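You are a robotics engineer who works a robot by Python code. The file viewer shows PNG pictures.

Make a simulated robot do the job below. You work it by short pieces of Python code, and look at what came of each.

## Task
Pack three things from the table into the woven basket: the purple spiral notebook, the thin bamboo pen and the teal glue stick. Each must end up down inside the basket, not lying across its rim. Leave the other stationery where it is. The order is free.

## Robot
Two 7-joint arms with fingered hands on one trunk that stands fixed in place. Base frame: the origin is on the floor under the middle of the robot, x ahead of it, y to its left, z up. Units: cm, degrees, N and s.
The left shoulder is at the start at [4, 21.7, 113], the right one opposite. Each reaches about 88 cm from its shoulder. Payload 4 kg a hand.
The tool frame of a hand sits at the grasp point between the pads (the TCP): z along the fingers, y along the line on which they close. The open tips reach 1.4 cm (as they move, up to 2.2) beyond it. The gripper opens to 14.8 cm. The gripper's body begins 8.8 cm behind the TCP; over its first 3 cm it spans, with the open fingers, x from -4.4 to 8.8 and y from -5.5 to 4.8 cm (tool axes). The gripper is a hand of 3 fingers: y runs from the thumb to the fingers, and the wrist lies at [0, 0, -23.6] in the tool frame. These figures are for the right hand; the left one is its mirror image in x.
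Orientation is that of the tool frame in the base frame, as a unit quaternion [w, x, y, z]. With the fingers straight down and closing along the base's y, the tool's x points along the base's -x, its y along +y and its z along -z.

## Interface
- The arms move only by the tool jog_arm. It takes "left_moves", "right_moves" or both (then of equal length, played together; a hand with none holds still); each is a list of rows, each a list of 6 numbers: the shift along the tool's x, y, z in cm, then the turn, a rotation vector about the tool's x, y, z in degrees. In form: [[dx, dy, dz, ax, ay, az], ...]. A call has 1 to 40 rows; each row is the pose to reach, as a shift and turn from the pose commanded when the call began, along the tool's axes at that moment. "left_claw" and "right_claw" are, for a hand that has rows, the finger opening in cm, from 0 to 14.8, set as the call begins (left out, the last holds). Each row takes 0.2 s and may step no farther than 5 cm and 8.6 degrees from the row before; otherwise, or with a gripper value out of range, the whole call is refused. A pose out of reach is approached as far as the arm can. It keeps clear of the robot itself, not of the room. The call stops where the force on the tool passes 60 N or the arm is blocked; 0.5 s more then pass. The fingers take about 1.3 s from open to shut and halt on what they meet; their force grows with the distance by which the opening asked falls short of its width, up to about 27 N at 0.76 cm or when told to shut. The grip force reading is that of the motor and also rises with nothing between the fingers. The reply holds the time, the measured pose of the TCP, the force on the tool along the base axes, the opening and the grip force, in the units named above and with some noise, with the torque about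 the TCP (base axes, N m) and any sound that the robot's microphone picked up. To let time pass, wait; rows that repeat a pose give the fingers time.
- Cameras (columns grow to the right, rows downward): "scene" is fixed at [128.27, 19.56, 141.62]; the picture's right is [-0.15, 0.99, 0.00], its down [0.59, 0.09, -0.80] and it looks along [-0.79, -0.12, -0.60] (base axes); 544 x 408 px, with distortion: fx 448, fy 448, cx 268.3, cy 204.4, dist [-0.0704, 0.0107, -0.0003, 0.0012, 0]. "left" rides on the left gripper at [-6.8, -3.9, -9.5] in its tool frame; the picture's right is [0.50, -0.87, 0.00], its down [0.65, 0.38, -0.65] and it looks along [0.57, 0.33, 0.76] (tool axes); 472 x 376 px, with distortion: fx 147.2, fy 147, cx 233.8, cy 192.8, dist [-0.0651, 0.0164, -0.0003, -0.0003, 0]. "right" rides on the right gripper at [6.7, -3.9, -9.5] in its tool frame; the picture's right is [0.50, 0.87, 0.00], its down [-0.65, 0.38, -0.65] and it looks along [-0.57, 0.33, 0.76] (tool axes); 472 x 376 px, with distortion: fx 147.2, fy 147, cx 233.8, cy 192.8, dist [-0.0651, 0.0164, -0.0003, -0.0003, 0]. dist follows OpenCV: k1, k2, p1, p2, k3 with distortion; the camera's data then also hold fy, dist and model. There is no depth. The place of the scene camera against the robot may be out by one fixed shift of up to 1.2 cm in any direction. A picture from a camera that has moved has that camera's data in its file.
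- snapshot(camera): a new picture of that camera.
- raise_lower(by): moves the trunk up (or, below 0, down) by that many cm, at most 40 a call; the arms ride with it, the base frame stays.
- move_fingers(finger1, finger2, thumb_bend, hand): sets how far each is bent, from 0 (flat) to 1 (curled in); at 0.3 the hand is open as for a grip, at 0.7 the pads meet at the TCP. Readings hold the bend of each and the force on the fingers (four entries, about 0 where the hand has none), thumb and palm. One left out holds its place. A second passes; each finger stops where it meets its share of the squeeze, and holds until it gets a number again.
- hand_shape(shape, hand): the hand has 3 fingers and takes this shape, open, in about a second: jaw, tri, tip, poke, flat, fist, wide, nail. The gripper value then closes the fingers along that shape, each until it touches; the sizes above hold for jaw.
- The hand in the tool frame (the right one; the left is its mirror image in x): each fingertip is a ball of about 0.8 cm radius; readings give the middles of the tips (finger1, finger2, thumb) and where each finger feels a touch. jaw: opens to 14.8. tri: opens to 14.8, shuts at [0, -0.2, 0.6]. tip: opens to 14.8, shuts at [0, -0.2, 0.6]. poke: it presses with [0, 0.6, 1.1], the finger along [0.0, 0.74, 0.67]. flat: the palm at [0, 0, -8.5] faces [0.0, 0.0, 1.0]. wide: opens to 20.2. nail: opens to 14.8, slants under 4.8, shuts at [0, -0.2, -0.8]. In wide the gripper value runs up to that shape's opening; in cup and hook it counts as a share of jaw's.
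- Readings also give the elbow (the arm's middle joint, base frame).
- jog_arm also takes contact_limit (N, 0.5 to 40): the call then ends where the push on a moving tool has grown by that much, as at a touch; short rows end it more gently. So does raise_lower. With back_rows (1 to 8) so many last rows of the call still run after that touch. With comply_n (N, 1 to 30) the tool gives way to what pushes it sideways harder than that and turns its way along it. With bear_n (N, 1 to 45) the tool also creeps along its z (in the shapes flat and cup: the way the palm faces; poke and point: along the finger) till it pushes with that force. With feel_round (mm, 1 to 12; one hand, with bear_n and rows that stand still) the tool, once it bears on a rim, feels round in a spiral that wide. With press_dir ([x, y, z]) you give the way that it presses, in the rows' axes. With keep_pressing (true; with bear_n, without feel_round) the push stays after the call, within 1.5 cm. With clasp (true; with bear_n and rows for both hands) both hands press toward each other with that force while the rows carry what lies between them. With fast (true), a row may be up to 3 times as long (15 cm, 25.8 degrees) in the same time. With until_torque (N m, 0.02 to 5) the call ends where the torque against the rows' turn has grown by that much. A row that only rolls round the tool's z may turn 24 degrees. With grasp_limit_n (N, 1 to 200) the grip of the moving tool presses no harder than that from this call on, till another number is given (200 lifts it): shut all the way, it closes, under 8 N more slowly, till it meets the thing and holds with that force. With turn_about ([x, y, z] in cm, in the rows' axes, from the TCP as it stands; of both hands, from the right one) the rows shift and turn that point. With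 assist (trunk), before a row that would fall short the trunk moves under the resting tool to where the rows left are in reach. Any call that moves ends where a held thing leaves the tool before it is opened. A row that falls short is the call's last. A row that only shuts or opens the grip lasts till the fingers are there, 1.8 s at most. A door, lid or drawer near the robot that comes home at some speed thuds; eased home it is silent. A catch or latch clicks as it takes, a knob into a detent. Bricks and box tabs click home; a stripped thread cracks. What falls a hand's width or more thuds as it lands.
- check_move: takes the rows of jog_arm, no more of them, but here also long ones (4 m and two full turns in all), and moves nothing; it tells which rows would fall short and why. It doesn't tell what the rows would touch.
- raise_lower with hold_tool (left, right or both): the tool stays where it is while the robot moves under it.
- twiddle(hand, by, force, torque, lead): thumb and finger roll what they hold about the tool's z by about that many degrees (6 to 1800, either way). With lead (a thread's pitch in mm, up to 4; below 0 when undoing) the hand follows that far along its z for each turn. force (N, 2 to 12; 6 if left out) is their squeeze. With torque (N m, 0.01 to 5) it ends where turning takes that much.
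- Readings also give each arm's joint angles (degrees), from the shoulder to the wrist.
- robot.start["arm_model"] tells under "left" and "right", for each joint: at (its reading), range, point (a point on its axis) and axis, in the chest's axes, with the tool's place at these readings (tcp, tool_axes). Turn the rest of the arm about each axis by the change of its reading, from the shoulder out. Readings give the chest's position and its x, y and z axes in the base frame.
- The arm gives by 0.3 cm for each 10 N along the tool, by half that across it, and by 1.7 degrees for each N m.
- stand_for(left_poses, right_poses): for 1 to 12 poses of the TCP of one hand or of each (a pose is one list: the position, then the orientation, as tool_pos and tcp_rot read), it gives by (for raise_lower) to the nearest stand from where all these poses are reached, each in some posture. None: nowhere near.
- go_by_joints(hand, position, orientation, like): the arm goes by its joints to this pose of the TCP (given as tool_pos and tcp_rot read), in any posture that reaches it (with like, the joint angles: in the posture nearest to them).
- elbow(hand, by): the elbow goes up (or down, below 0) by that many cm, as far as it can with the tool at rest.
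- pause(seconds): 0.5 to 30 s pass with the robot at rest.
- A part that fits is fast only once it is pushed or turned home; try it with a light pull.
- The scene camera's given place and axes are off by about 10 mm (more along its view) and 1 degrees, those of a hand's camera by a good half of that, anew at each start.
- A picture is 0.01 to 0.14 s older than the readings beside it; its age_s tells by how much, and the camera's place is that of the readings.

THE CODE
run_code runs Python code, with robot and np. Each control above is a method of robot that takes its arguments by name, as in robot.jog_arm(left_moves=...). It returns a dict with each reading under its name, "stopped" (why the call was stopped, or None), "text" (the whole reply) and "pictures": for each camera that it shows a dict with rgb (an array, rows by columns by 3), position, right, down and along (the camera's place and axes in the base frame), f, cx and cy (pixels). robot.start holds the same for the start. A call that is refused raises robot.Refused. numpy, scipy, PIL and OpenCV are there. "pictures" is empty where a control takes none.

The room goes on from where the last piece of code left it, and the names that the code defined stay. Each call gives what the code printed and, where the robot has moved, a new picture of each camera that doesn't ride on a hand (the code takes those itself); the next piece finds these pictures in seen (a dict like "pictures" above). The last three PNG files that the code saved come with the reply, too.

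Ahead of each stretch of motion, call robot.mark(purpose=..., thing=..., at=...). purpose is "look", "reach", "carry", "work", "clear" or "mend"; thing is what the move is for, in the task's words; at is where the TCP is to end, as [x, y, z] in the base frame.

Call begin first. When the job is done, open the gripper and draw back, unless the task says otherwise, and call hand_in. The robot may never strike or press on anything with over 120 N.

Request:
begin()

```text
The code runs in /workdir/runs/start0.
time: 0.0
left_tool_pos: [41.67, 31.36, 109.12]
left_tcp_rot: [0.0, -0.001, 1.0, 0.0]
left_contact_force: [0.2, -0.3, -0.6]
left_ft_torque: [0.01, 0.0, 0.03]
left_finger_gap: 14.8
left_finger_force: 0.0
left_shape: jaw
left_bend: [0.3, 0.3, 0.3]
left_finger forces: [0.0, 0.0, 0.0, 0.0, 0.1, 0.1]
left_fingertips: [[-7.1, 4.07, 0.62], [7.13, 4.03, 0.61], [0.0, -8.17, 0.57]]
left_joint angles: [114.2, 57.3, -84.5, 107.9, -124.2, 142.0, -90.4]
left_elbow: [23.97, 50.87, 122.33]
right_tool_pos: [53.79, -9.9, 111.64]
right_tcp_rot: [-0.001, -0.001, 1.0, 0.0]
right_contact_force: [0.6, 0.0, 0.4]
right_ft_torque: [0.06, 0.01, 0.0]
right_finger_gap: 14.8
right_finger_force: 0.1
right_shape: jaw
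right_bend: [0.3, 0.3, 0.3]
right_finger forces: [0.1, 0.1, 0.0, 0.0, 0.0, 0.0]
right_fingertips: [[7.13, 4.14, 0.54], [-7.15, 4.09, 0.64], [0.01, -8.21, 0.63]]
right_joint angles: [116.2, 19.2, -93.0, 73.5, -113.4, 127.9, 100.4]
right_elbow: [35.91, -30.83, 128.36]
trunk travel left (down, up): [-30.0, 20.6]
chest position: [0.61, 0.17, 112.89]
chest axes: [[1.0, 0.0004, -0.0045], [-0.0004, 1.0, -0.0011], [0.0045, 0.0011, 1.0]]
at 0 s; pictures: scene
```

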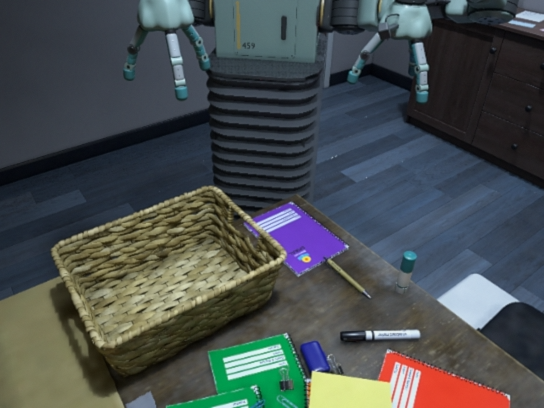

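```python
import numpy as np, cv2, json
from PIL import Image
print(robot.start.keys())
print({k:v for k,v in robot.start.items() if k not in ('pictures','text')})
P={}
for c in ['scene','left','right']:
    r=robot.snapshot(camera=c)
    p=r['pictures'][c]
    P[c]=p
    print(c,{k:v for k,v in p.items() if k!='rgb'})
    s=3 if c=='scene' else 3
    Image.fromarray(p['rgb']).resize((p['rgb'].shape[1]*s,p['rgb'].shape[0]*s),Image.LANCZOS).save(f'{c}0.png')
```

```text
dict_keys(['stopped', 'text', 'time', 'left_tool_pos', 'left_tcp_rot', 'left_contact_force', 'left_ft_torque', 'left_finger_gap', 'left_finger_force', 'left_shape', 'left_bend', 'left_finger forces', 'left_fingertips', 'left_joint angles', 'left_elbow', 'right_tool_pos', 'right_tcp_rot', 'right_contact_force', 'right_ft_torque', 'right_finger_gap', 'right_finger_force', 'right_shape', 'right_bend', 'right_finger forces', 'right_fingertips', 'right_joint angles', 'right_elbow', 'trunk travel left (down, up)', 'chest position', 'chest axes', 'pictures', 'arm_model'])
{'stopped': None, 'time': 0.0, 'left_tool_pos': [41.67, 31.36, 109.12], 'left_tcp_rot': [0.0, -0.001, 1.0, 0.0], 'left_contact_force': [0.2, -0.3, -0.6], 'left_ft_torque': [0.01, 0.0, 0.03], 'left_finger_gap': 14.8, 'left_finger_force': 0.0, 'left_shape': 'jaw', 'left_bend': [0.3, 0.3, 0.3], 'left_finger forces': [0.0, 0.0, 0.0, 0.0, 0.1, 0.1], 'left_fingertips': [[-7.1, 4.07, 0.62], [7.13, 4.03, 0.61], [0.0, -8.17, 0.57]], 'left_joint angles': [114.2, 57.3, -84.5, 107.9, -124.2, 142.0, -90.4], 'left_elbow': [23.97, 50.87, 122.33], 'right_tool_pos': [53.79, -9.9, 111.64], 'right_tcp_rot': [-0.001, -0.001, 1.0, 0.0], 'right_contact_force': [0.6, 0.0, 0.4], 'right_ft_torque': [0.06, 0.01, 0.0], 'right_finger_gap': 14.8, 'right_finger_force': 0.1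, 'right_shape': 'jaw', 'right_bend': [0.3, 0.3, 0.3], 'right_finger forces': [0.1, 0.1, 0.0, 0.0, 0.0, 0.0], 'right_fingertips': [[7.13, 4.14, 0.54], [-7.15, 4.09, 0.64], [0.01, -8.21, 0.63]], 'right_joint angles': [116.2, 19.2, -93.0, 73.5, -113.4, 127.9, 100.4], 'right_elbow': [35.91, -30.83, 128.36], 'trunk travel left (down, up)': [-30.0, 20.6], 'chest position': [0.61, 0.17, 112.89], 'chest axes': [[1.0, 0.0004, -0.0045], [-0.0004, 1.0, -0.0011], [0.0045, 0.0011, 1.0]], 'arm_model': {'left': {'at': [114.22, 57.32, -84.47, 107.93, -124.21, 142.02, -90.39], 'range': [[-66.0, 170.0], [-23.0, 147.0], [-147.0, 147.0], [2.0, 144.0], [-164.0, 164.0], [-164.0, 164.0], [-172.0, 172.0]], 'point': [[3.49, 14.52, 0.11], [3.49, 21.53, 0.12], [8.88, 30.75, 2.58], [23.61, 50.65, 9.63], [30.45, 45.71, 13.74], [40.58, 31.15, 20.24], [40.63, 31.16, 14.74]], 'axis': [[0.0, -1.0, -0.0011], [-0.4144, -0.001, 0.9101], [-0.4914, -0.8415, -0.2246], [0.4863, -0.0511, -0.8723], [-0.5362, 0.7708, -0.3441], [-0.0109, 0.8652, 0.5014], [-0.0082, -0.0015, 1.0]], 'slides': [False, False, False, False, False, False, False], 'tcp': [40.77, 31.18, -3.33], 'tool_axes': [[-1.0, -0.001, -0.0082], [-0.0011, 1.0, 0.0015], [0.0082, 0.0015, -1.0]]}, 'right': {'at': [116.19, 19.23, -92.96, 73.53, -113.43, 127.92, 100.38], 'range': [[-66.0, 170.0], [-23.0, 147.0], [-147.0, 147.0], [2.0, 144.0], [-164.0, 164.0], [-164.0, 164.0], [-172.0, 172.0]], 'point': [[3.49, -14.76, 0.08], [3.49, -21.78, 0.08], [12.76, -25.39, 4.68], [35.32, -30.99, 15.73], [42.33, -25.54, 18.77], [52.61, -10.23, 22.86], [52.65, -10.22, 17.36]], 'axis': [[0.0, -1.0, -0.0011], [0.4454, 0.001, -0.8953], [0.8454, -0.3298, 0.4202], [-0.4296, 0.0478, 0.9018], [0.5442, 0.8106, 0.2163], [-0.1525, 0.8527, -0.4997], [0.0075, 0.0019, -1.0]], 'slides':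 [False, False, False, False, False, False, False], 'tcp': [52.78, -10.18, -0.71], 'tool_axes': [[-1.0, -0.0002, -0.0075], [-0.0002, 1.0, 0.0019], [0.0075, 0.0019, -1.0]]}}}
scene {'position': array([128.27,  19.56, 141.62]), 'right': array([-0.1517,  0.9884,  0.    ]), 'down': array([ 0.5944,  0.0912, -0.799 ]), 'along': array([-0.7897, -0.1212, -0.6014]), 'f': 448.0, 'cx': 268.3, 'cy': 204.4, 'fy': 448.0, 'dist': array([-0.0704,  0.0107, -0.0003,  0.0012,  0.    ]), 'model': 'radial', 'age_s': 0.099}
left {'position': array([ 48.38,  27.48, 118.49]), 'right': array([-0.4993, -0.8664,  0.0034]), 'down': array([-0.6548,  0.3799,  0.6533]), 'along': array([-0.5673,  0.324 , -0.7571]), 'f': 147.2, 'cx': 233.8, 'cy': 192.8, 'fy': 147.0, 'dist': array([-0.0651,  0.0164, -0.0003, -0.0003,  0.    ]), 'model': 'radial', 'age_s': 0.053}
right {'position': array([ 46.92, -13.83, 121.05]), 'right': array([-5.003e-01,  8.658e-01,  7.000e-04]), 'down': array([0.6557, 0.3785, 0.6534]), 'along': array([ 0.5654,  0.3274, -0.7571]), 'f': 147.2, 'cx': 233.8, 'cy': 192.8, 'fy': 147.0, 'dist': array([-0.0651,  0.0164, -0.0003, -0.0003,  0.    ]), 'model': 'radial', 'age_s': 0.043}
at 0 s; pictures: scene0.png, left0.png, right0.png
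```

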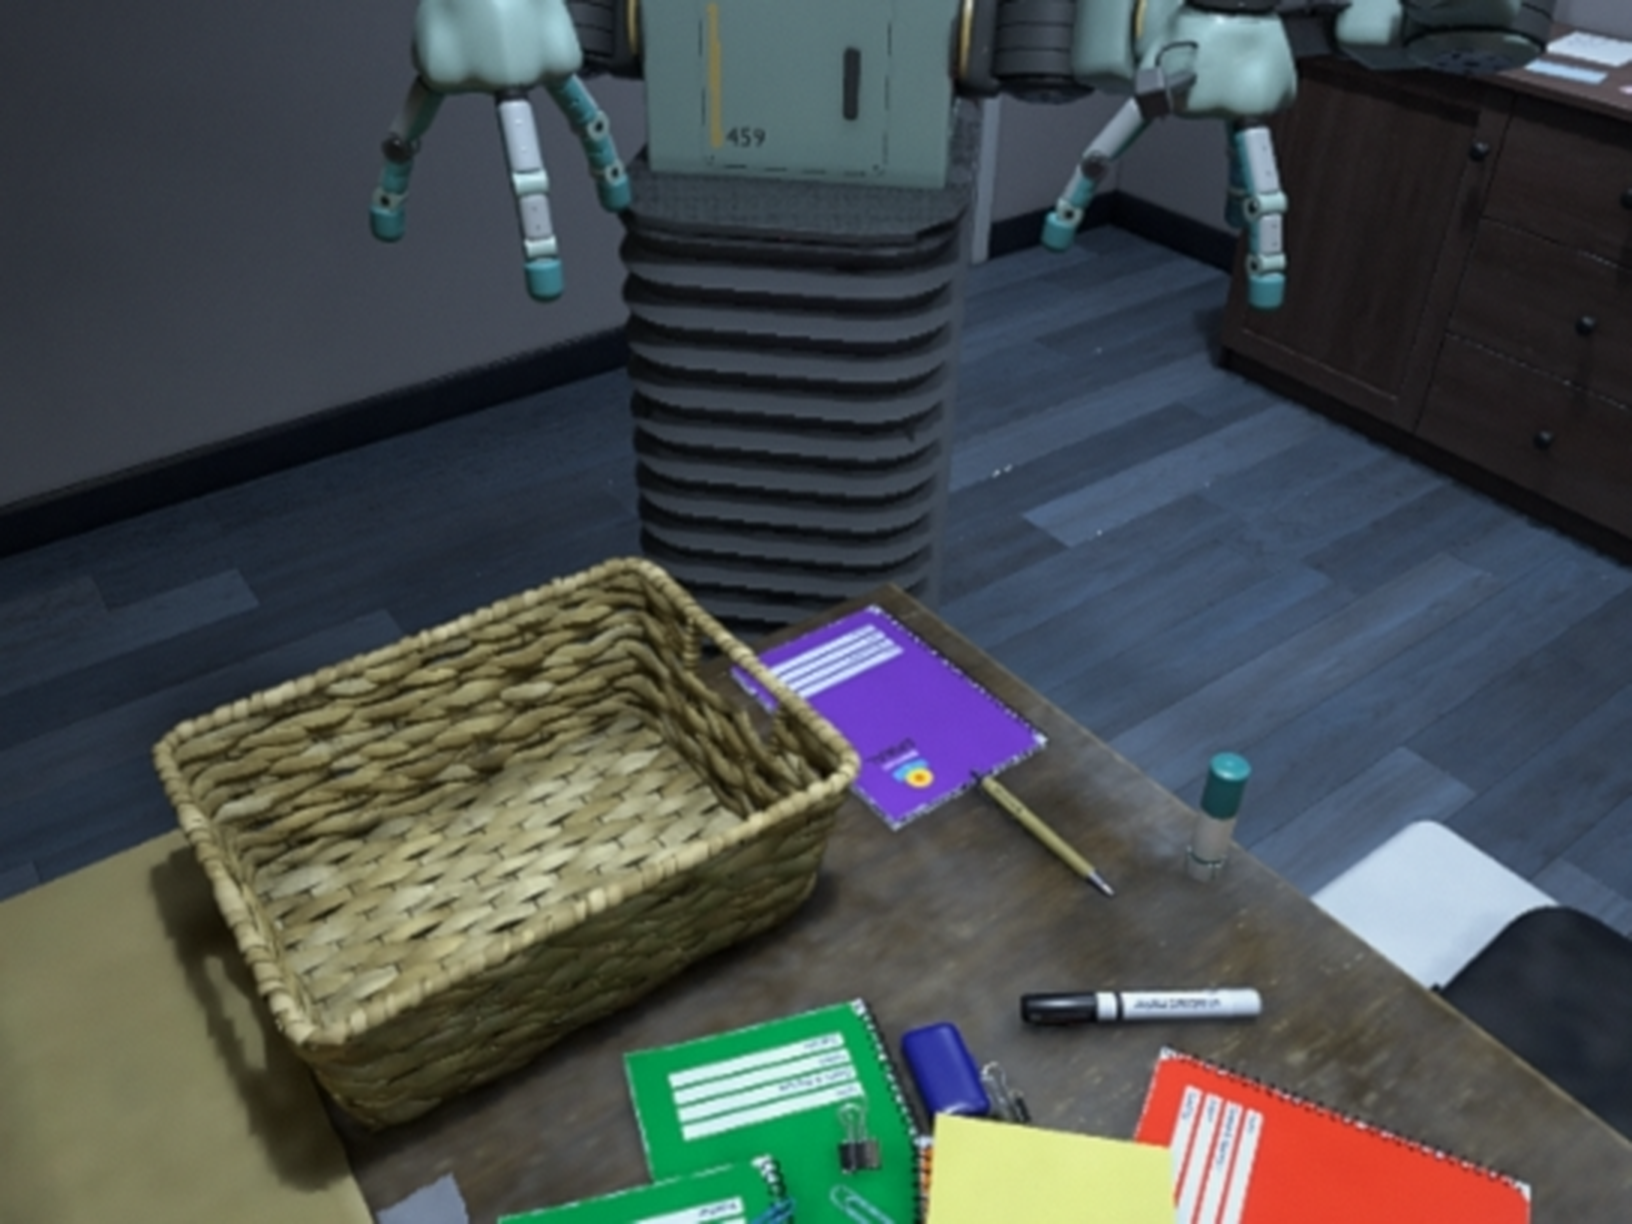

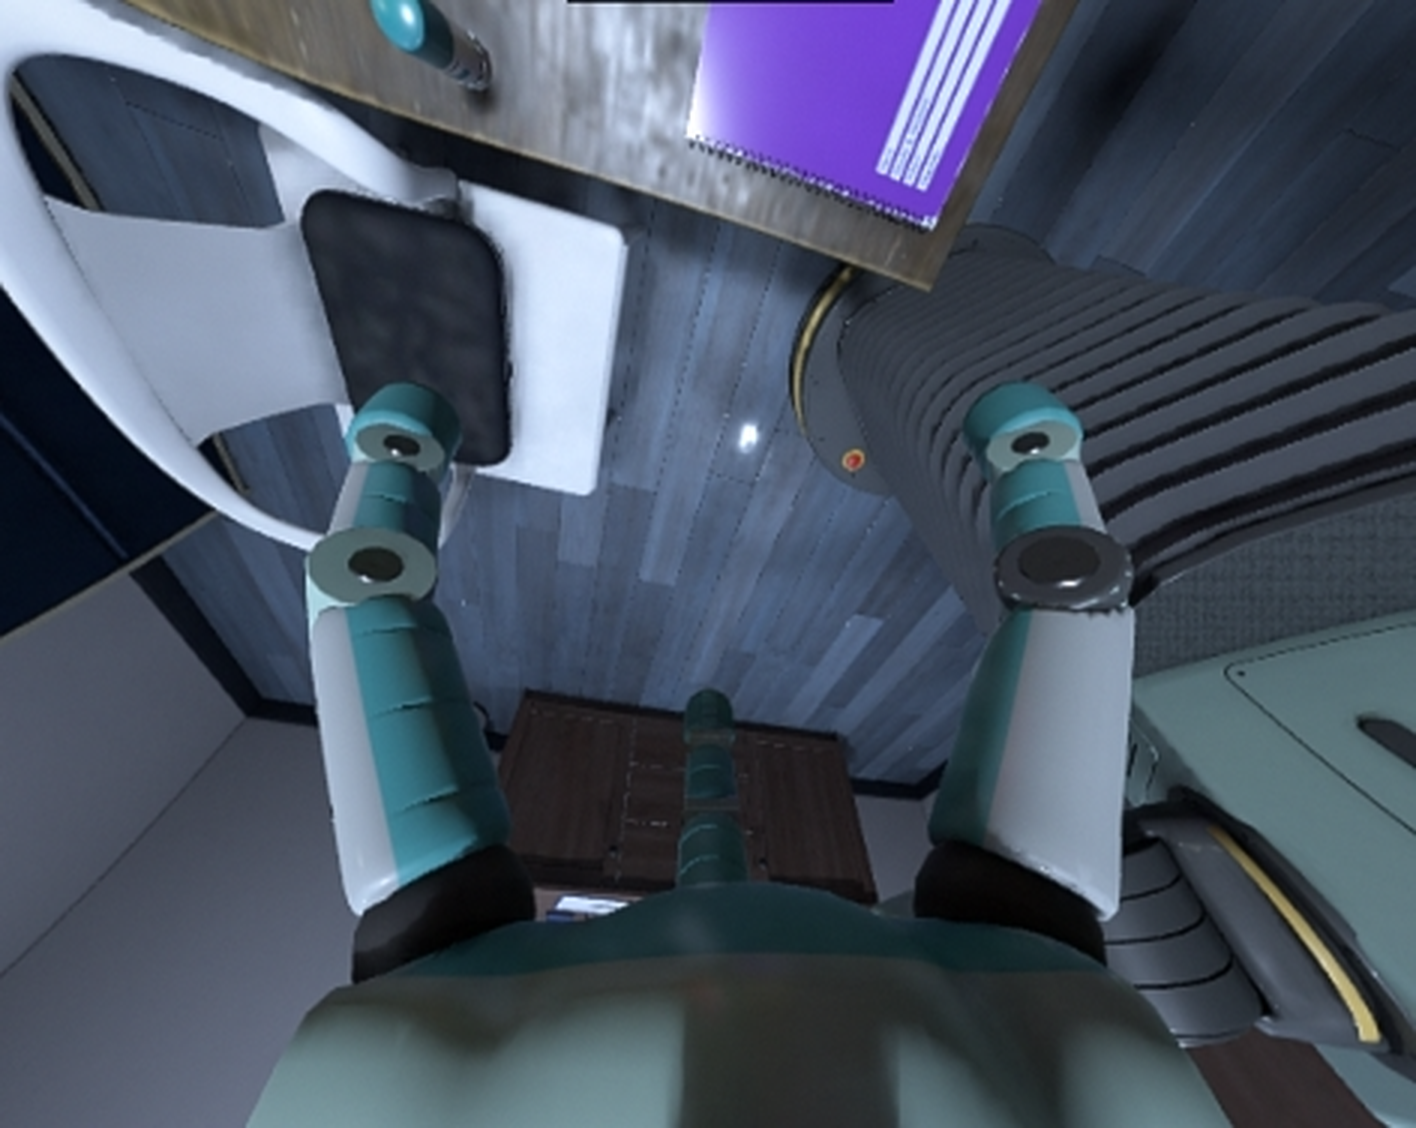

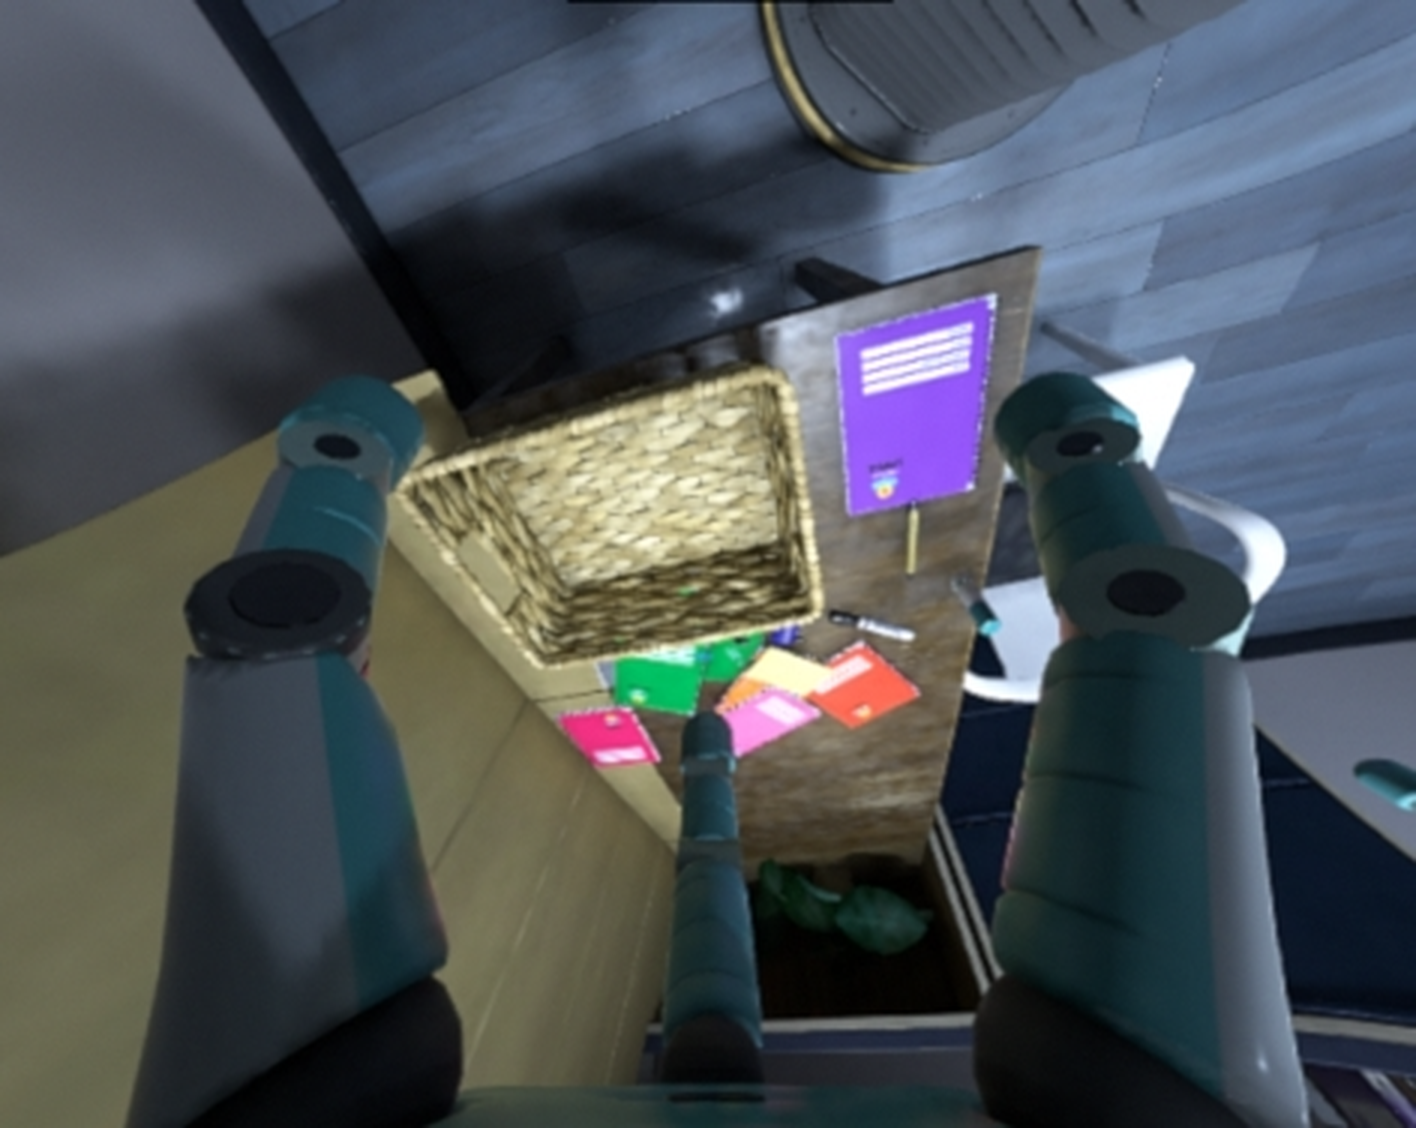

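```python
from scipy.spatial.transform import Rotation as Rot
def K(p): return np.array([[p['f'],0,p['cx']],[0,p.get('fy',p['f']),p['cy']],[0,0,1.]])
def Rm(p): return np.array([p['right'],p['down'],p['along']]).T
def ray(p,uv):
    n=cv2.undistortPointsIter(np.array([[uv]],float),K(p),np.array(p['dist']),None,None,(3,100,1e-9))[0,0]
    d=Rm(p)@np.array([n[0],n[1],1.]); return d/np.linalg.norm(d)
def onz(p,uv,z):
    d=ray(p,uv); o=np.array(p['position']); return o+d*(z-o[2])/d[2]
def proj(p,X):
    X=np.atleast_2d(np.array(X,float)); c=(X-p['position'])@Rm(p)
    return cv2.projectPoints(c.reshape(-1,1,3),np.zeros(3),np.zeros(3),K(p),np.array(p['dist']))[0].reshape(-1,2)
def tri(obs):
    A=np.zeros((3,3));b=np.zeros(3)
    for p,uv in obs:
        d=ray(p,uv);M=np.eye(3)-np.outer(d,d);A+=M;b+=M@p['position']
    X=np.linalg.solve(A,b)
    res=[np.linalg.norm(np.cross(X-p['position'],ray(p,uv))) for p,uv in obs]
    return X.round(2),np.round(res,2)
def crop(p,box,s,name,grid=10,marks=None):
    x0,y0,x1,y1=box
    im=np.array(Image.fromarray(p['rgb'][y0:y1,x0:x1]).resize(((x1-x0)*s,(y1-y0)*s),Image.BICUBIC))
    if grid:
        for x in range((x0//grid+1)*grid,x1,grid):
            X=int((x-x0+.5)*s); cv2.line(im,(X,0),(X,10),(255,255,0),1); cv2.putText(im,str(x),(X-12,22),0,.4,(255,255,0),1)
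        for y in range((y0//grid+1)*grid,y1,grid):
            Y=int((y-y0+.5)*s); cv2.line(im,(0,Y),(10,Y),(255,255,0),1); cv2.putText(im,str(y),(12,Y+4),0,.4,(255,255,0),1)
    if marks is not None:
        for u,v in marks:
            cv2.drawMarker(im,(int((u-x0+.5)*s),int((v-y0+.5)*s)),(255,0,0),cv2.MARKER_CROSS,12,1)
    Image.fromarray(im).save(name)
def avg(c,n=6):
    ps=[robot.snapshot(camera=c)['pictures'][c] for i in range(n)]
    p=dict(ps[0]); p['rgb']=np.mean([q['rgb'] for q in ps],0).round().astype(np.uint8)
    for k in ['position','right','down','along']: p[k]=np.mean([q[k] for q in ps],0)
    return p
P0={c:avg(c) for c in ['scene','left','right']}
crop(P0['scene'],(230,180,430,320),8,'a.png')
crop(P0['left'],(110,0,370,110),6,'b.png')
crop(P0['right'],(230,70,370,230),8,'c.png')
```

```text
at 0 s; pictures: a.png, b.png, c.png
```

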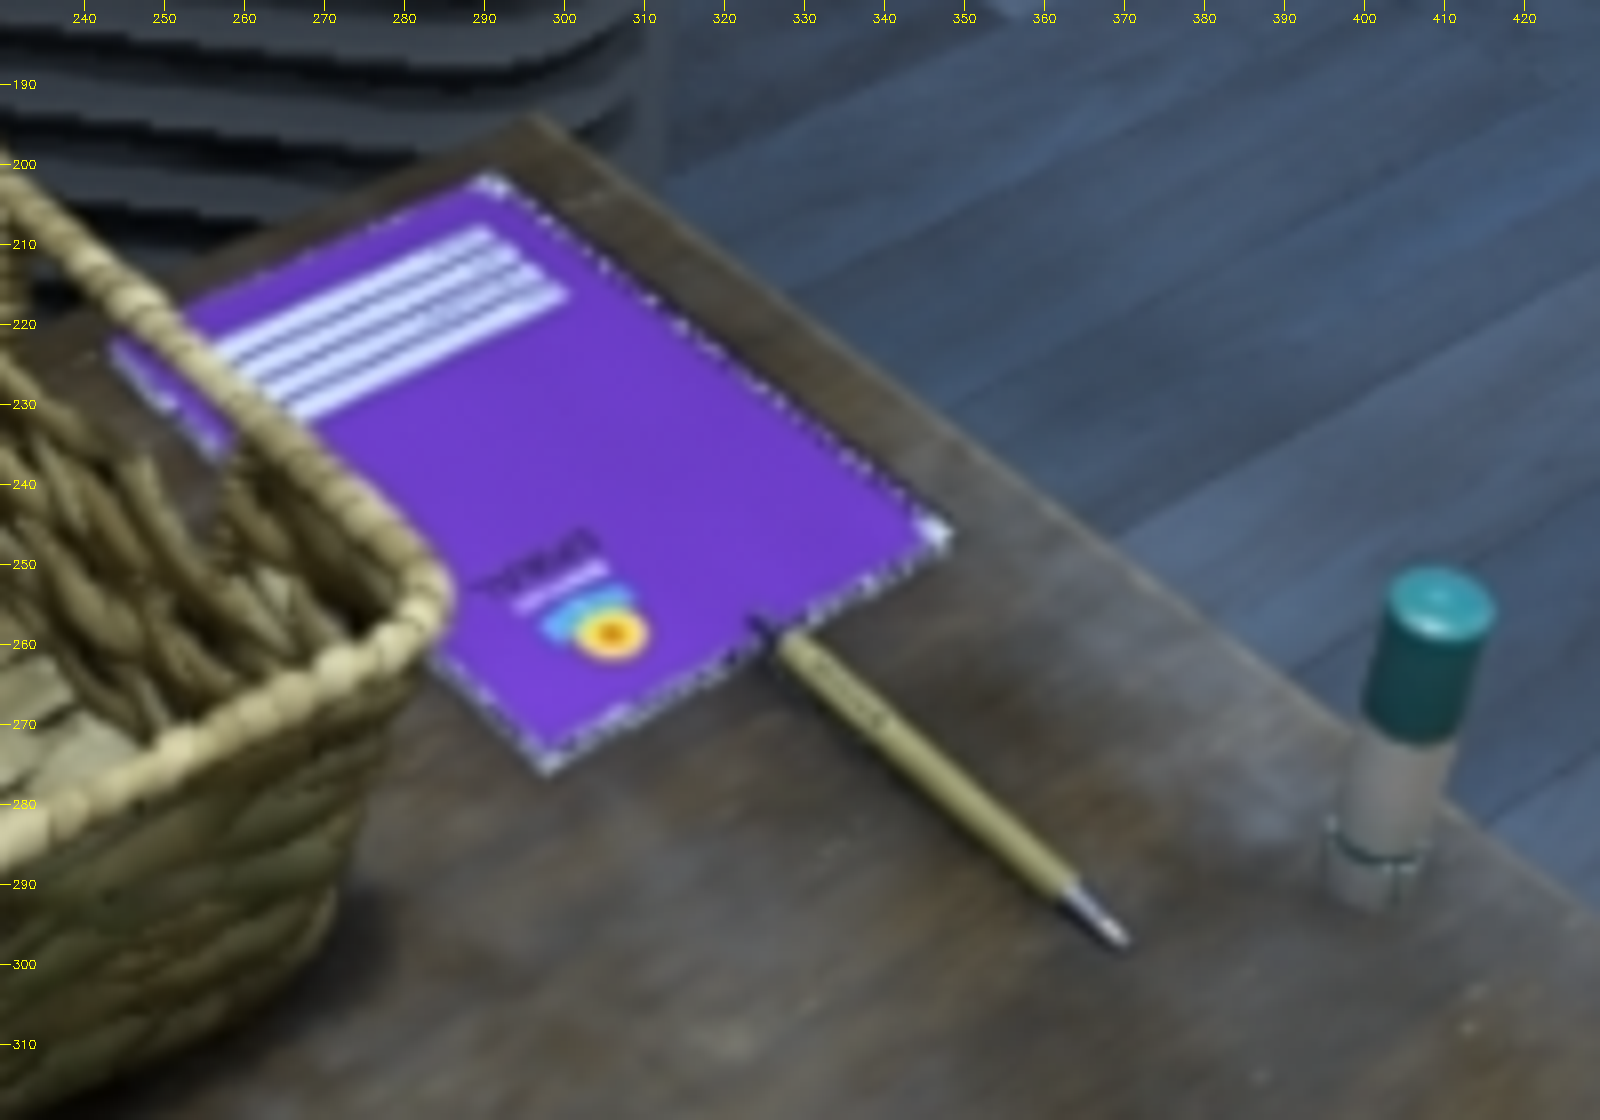

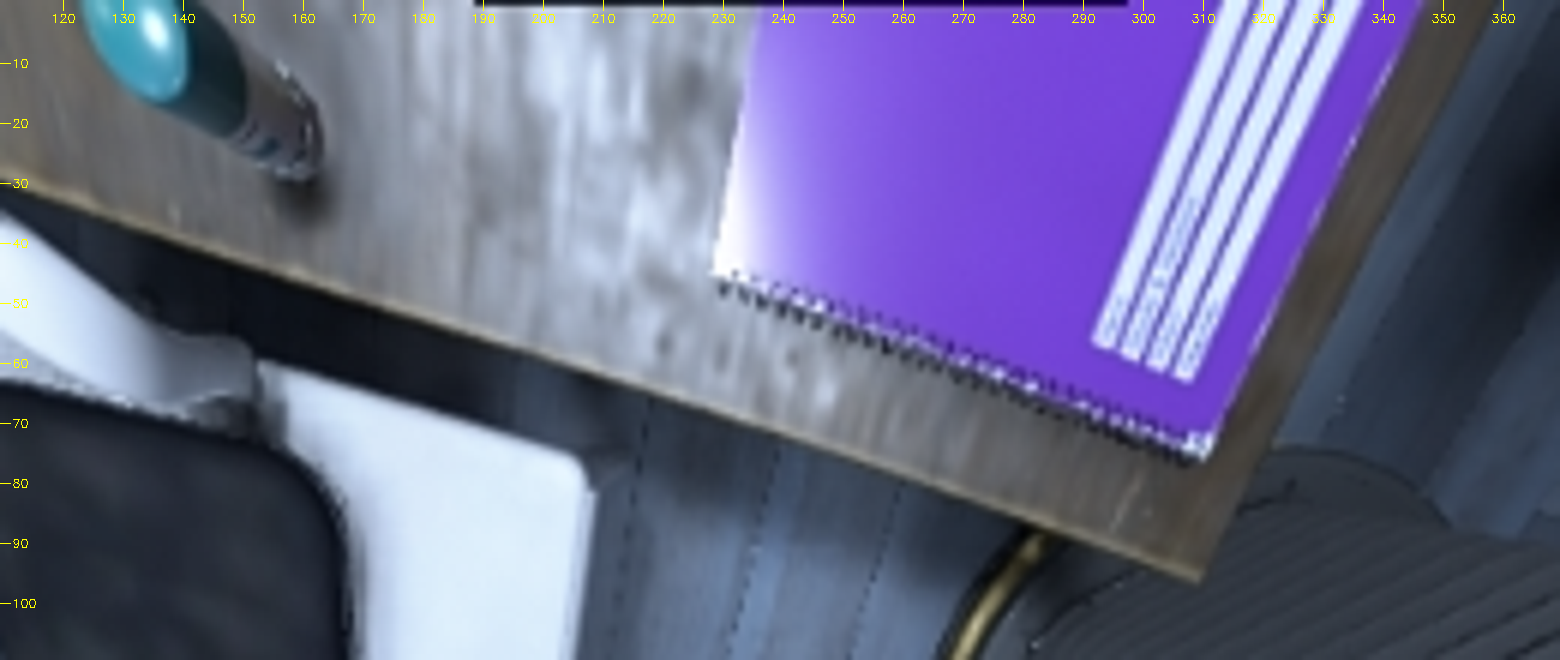

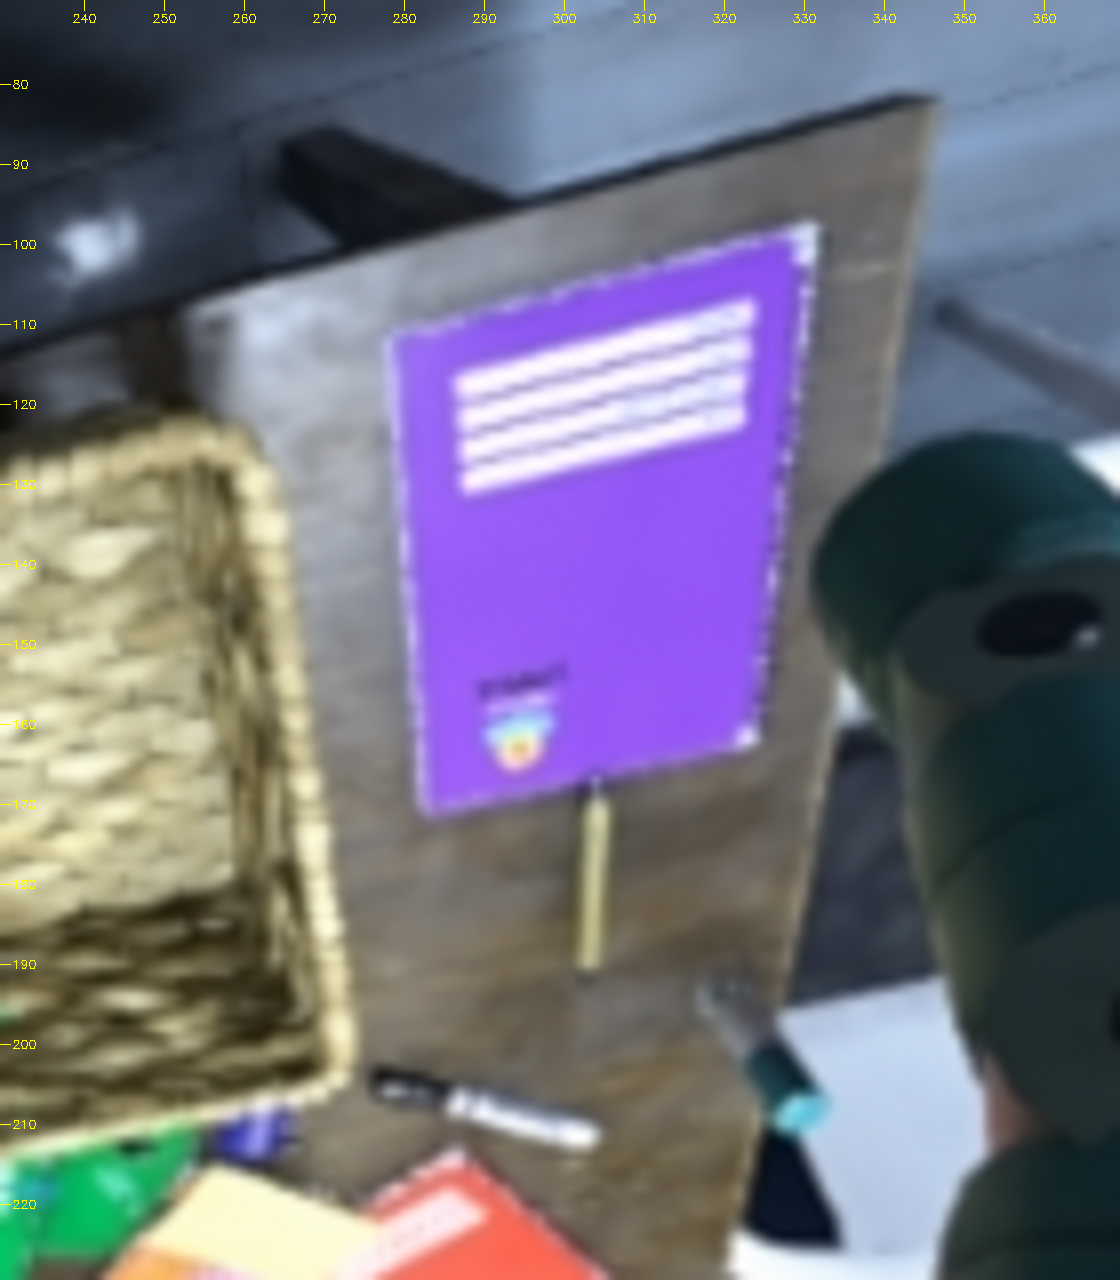

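```python
def cp(box,s,x,y): return (box[0]+x/s-.5,box[1]+y/s-.5)
S,L,R_=P0['scene'],P0['left'],P0['right']
s=lambda x,y:(S,cp((230,180),8,x,y)); l=lambda x,y:(L,cp((110,0),6,x,y)); r=lambda x,y:(R_,cp((230,70),8,x,y))
pts={'tcorner':[s(533,112),l(1201,582),r(940,100)],
'nbA':[s(491,171),l(1207,461),r(820,222)],
'nbB':[s(955,538),l(711,273),r(758,745)],
'nbC':[s(547,777),r(422,816)],
'nbD':[s(105,345),r(386,335)],
'logo':[s(611,633),r(518,748)],
'lab1':[s(486,223),l(1191,384),r(755,297)],
'lab2':[s(573,295),l(1091,344),r(745,427)],
'gluetop':[s(1441,602),l(138,25),r(801,1110)],
'penA':[s(786,641),r(597,797)],
'penB':[s(1066,890),r(588,970)],
}
for k,v in pts.items():
    print(k,tri(v), [tri([v[i],v[j]])[0] for i,j in [(0,1),(0,2),(1,2)]] if len(v)==3 else '')
crop(S,(30,170,310,400),5,'a.png')
crop(R_,(110,100,300,240),8,'b.png')
```

```text
tcorner (array([33.84, 12.64, 74.25]), array([0.31, 0.22, 0.4 ])) [array([33.95, 12.51, 74.07]), array([33.7 , 12.6 , 74.26]), array([33.83, 12.78, 74.44])]
nbA (array([38.31, 11.74, 75.04]), array([0.3 , 0.17, 0.35])) [array([38.38, 11.61, 74.84]), array([38.2 , 11.71, 75.05]), array([38.29, 11.89, 75.23])]
nbB (array([52.84, 26.32, 75.05]), array([0.51, 0.14, 0.56])) [array([52.85, 26.12, 74.48]), array([52.87, 26.41, 75.01]), array([52.63, 26.22, 75.95])]
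nbC (array([63.53, 16.12, 74.76]), array([0.41, 0.41])) 
nbD (array([48.64,  1.41, 75.03]), array([0.18, 0.18])) 
logo (array([58.48, 17.23, 75.18]), array([0.33, 0.33])) 
lab1 (array([41.02, 11.8 , 75.02]), array([0.2 , 0.17, 0.3 ])) [array([41.15, 11.71, 74.94]), array([40.88, 11.8 , 74.97]), array([41.  , 11.89, 75.18])]
lab2 (array([44.13, 14.87, 75.13]), array([0.34, 0.06, 0.36])) [array([44.14, 14.7 , 74.82]), array([44.08, 14.86, 75.12]), array([44.08, 15.  , 75.46])]
gluetop (array([63.2 , 36.84, 83.72]), array([0.44, 0.24, 0.53])) [array([63.19, 36.77, 83.2 ]), array([63.35, 36.9 , 83.82]), array([62.78, 36.47, 84.58])]
penA (array([58.38, 21.88, 75.53]), array([0.39, 0.39])) 
penB (array([65.95, 29.26, 75.46]), array([0.54, 0.54]))
at 0 s; pictures: a.png, b.png
```

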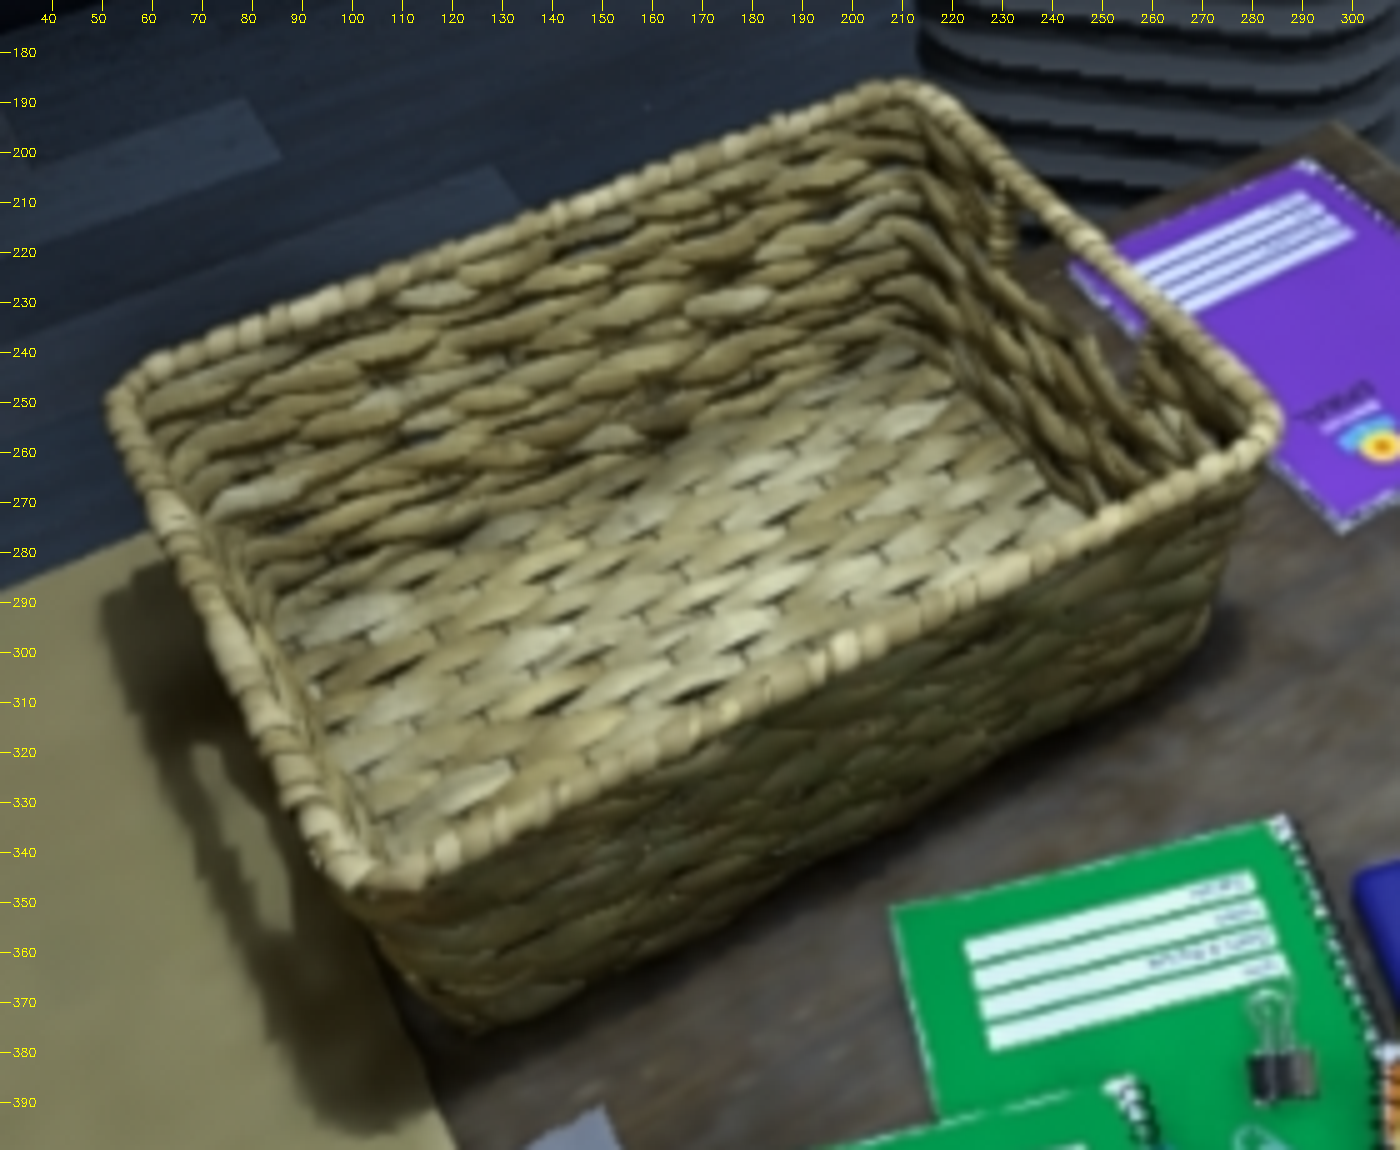

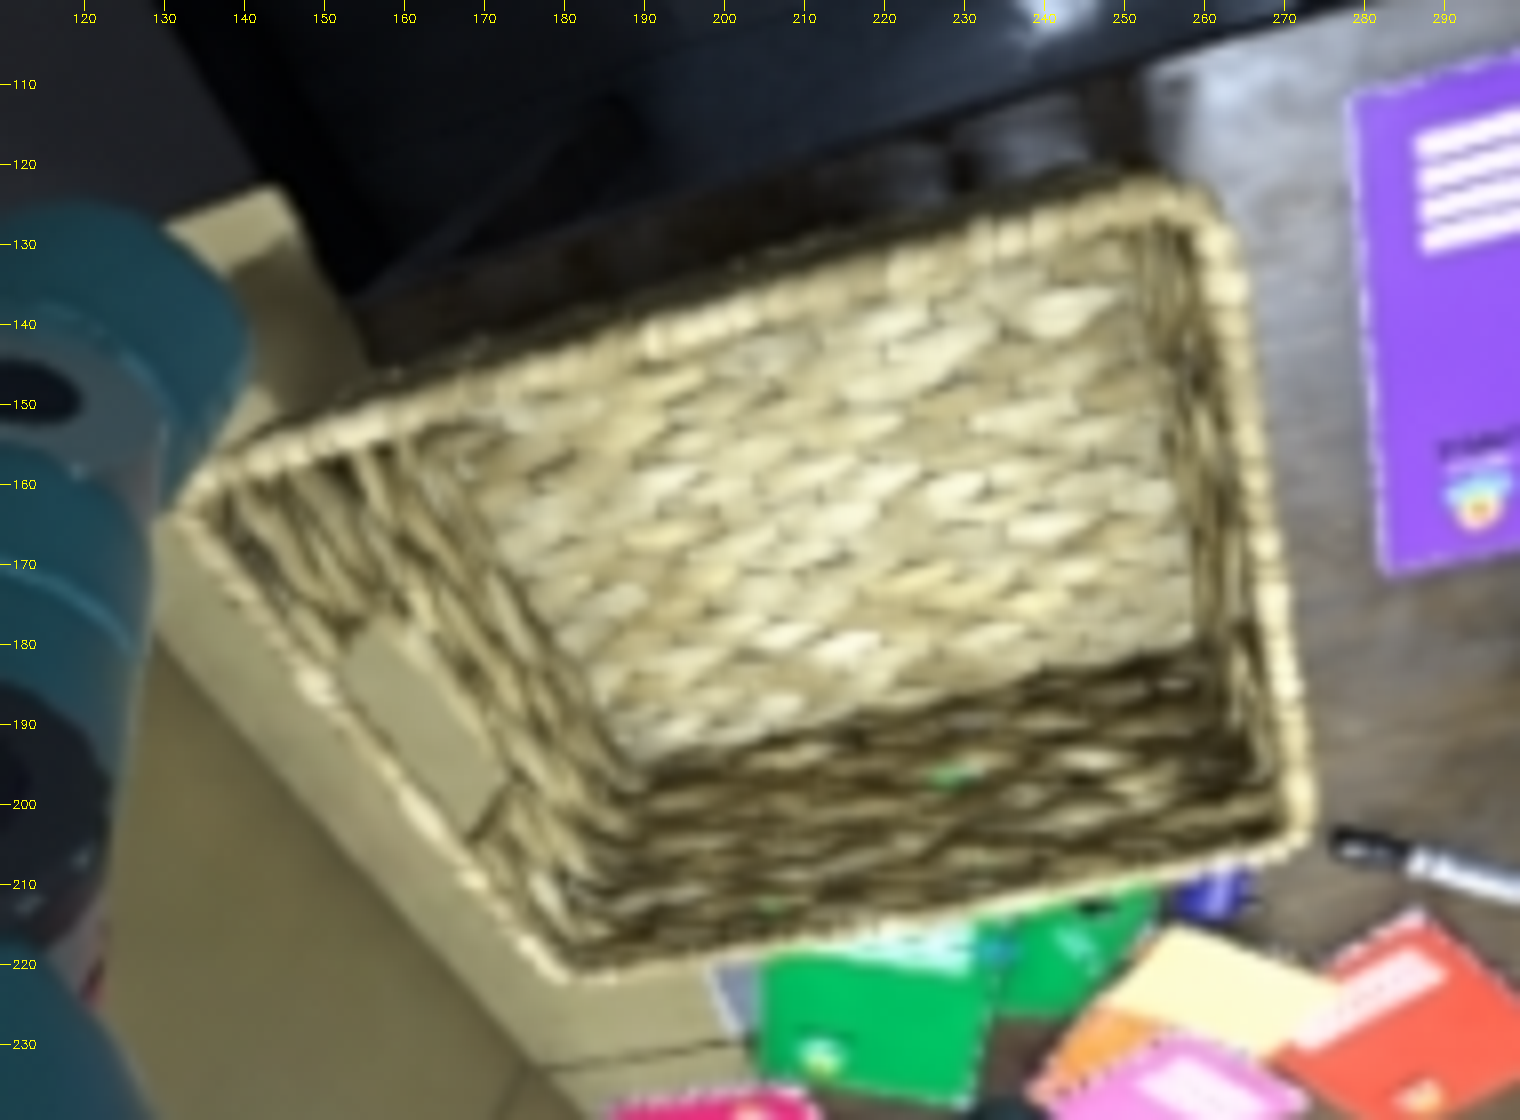

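```python
s2=lambda x,y:(S,cp((30,170),5,x,y)); r2=lambda x,y:(R_,cp((110,100),8,x,y))
for k,v in {'rimNL':[s2(915,92),r2(1190,205)],'rimFL':[s2(1266,425),r2(1298,838)],'rimFR':[s2(360,880),r2(570,970)],'rimNR':[s2(122,395),r2(188,500)],
 'botNL':[s2(905,338),r2(1135,250)],'botNR':[s2(275,615),r2(440,400)]}.items(): print(k,tri(v))
def top(p,z,xr,yr,sc=12):
    xs=np.arange(xr[1],xr[0],-1/sc); ys=np.arange(yr[1],yr[0],-1/sc)
    X,Y=np.meshgrid(xs,ys,indexing='ij')
    W=np.stack([X.ravel(),Y.ravel(),np.full(X.size,z)],1)
    c=(W-p['position'])@Rm(p); x=c[:,0]/c[:,2]; y=c[:,1]/c[:,2]; r2_=x*x+y*y; k=p['dist']
    f=1+k[0]*r2_+k[1]*r2_**2
    xd=x*f+2*k[2]*x*y+k[3]*(r2_+2*x*x); yd=y*f+k[2]*(r2_+2*y*y)+2*k[3]*x*y
    u=(p['f']*xd+p['cx']).reshape(X.shape).astype(np.float32); v=(p.get('fy',p['f'])*yd+p['cy']).reshape(X.shape).astype(np.float32)
    u[(c[:,2]<=0).reshape(X.shape)]=-99
    im=cv2.remap(p['rgb'],u,v,cv2.INTER_CUBIC)
    for gx in range(int(np.ceil(xr[0]/5))*5,int(xr[1])+1,5):
        Y_=int((xr[1]-gx)*sc); cv2.putText(im,str(gx),(2,Y_+4),0,.45,(255,255,0),1)
        for gy in range(int(np.ceil(yr[0]/5))*5,int(yr[1])+1,5):
            X_=int((yr[1]-gy)*sc); cv2.drawMarker(im,(X_,Y_),(255,255,0),cv2.MARKER_CROSS,6,1)
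    for gy in range(int(np.ceil(yr[0]/5))*5,int(yr[1])+1,5):
        cv2.putText(im,str(gy),(int((yr[1]-gy)*sc)-8,12),0,.45,(255,255,0),1)
    return im
Image.fromarray(top(S,74.7,(25,105),(-40,55))).save('a.png')
Image.fromarray(top(R_,74.7,(25,105),(-40,55))).save('b.png')
Image.fromarray(top(L,74.7,(25,75),(0,55),18)).save('c.png')
```

```text
rimNL (array([52.5 , -4.22, 86.91]), array([0.08, 0.08]))
rimFL (array([70.44, 13.65, 87.09]), array([0.44, 0.44]))
rimFR (array([93.91, -9.62, 87.27]), array([0.38, 0.38]))
rimNR (array([ 76.08, -27.61,  87.38]), array([0.08, 0.08]))
botNL (array([56.81, -3.28, 77.23]), array([0.96, 0.96]))
botNR (array([ 75.97, -24.  ,  76.11]), array([0.7, 0.7]))
at 0 s; pictures: a.png, b.png, c.png
```

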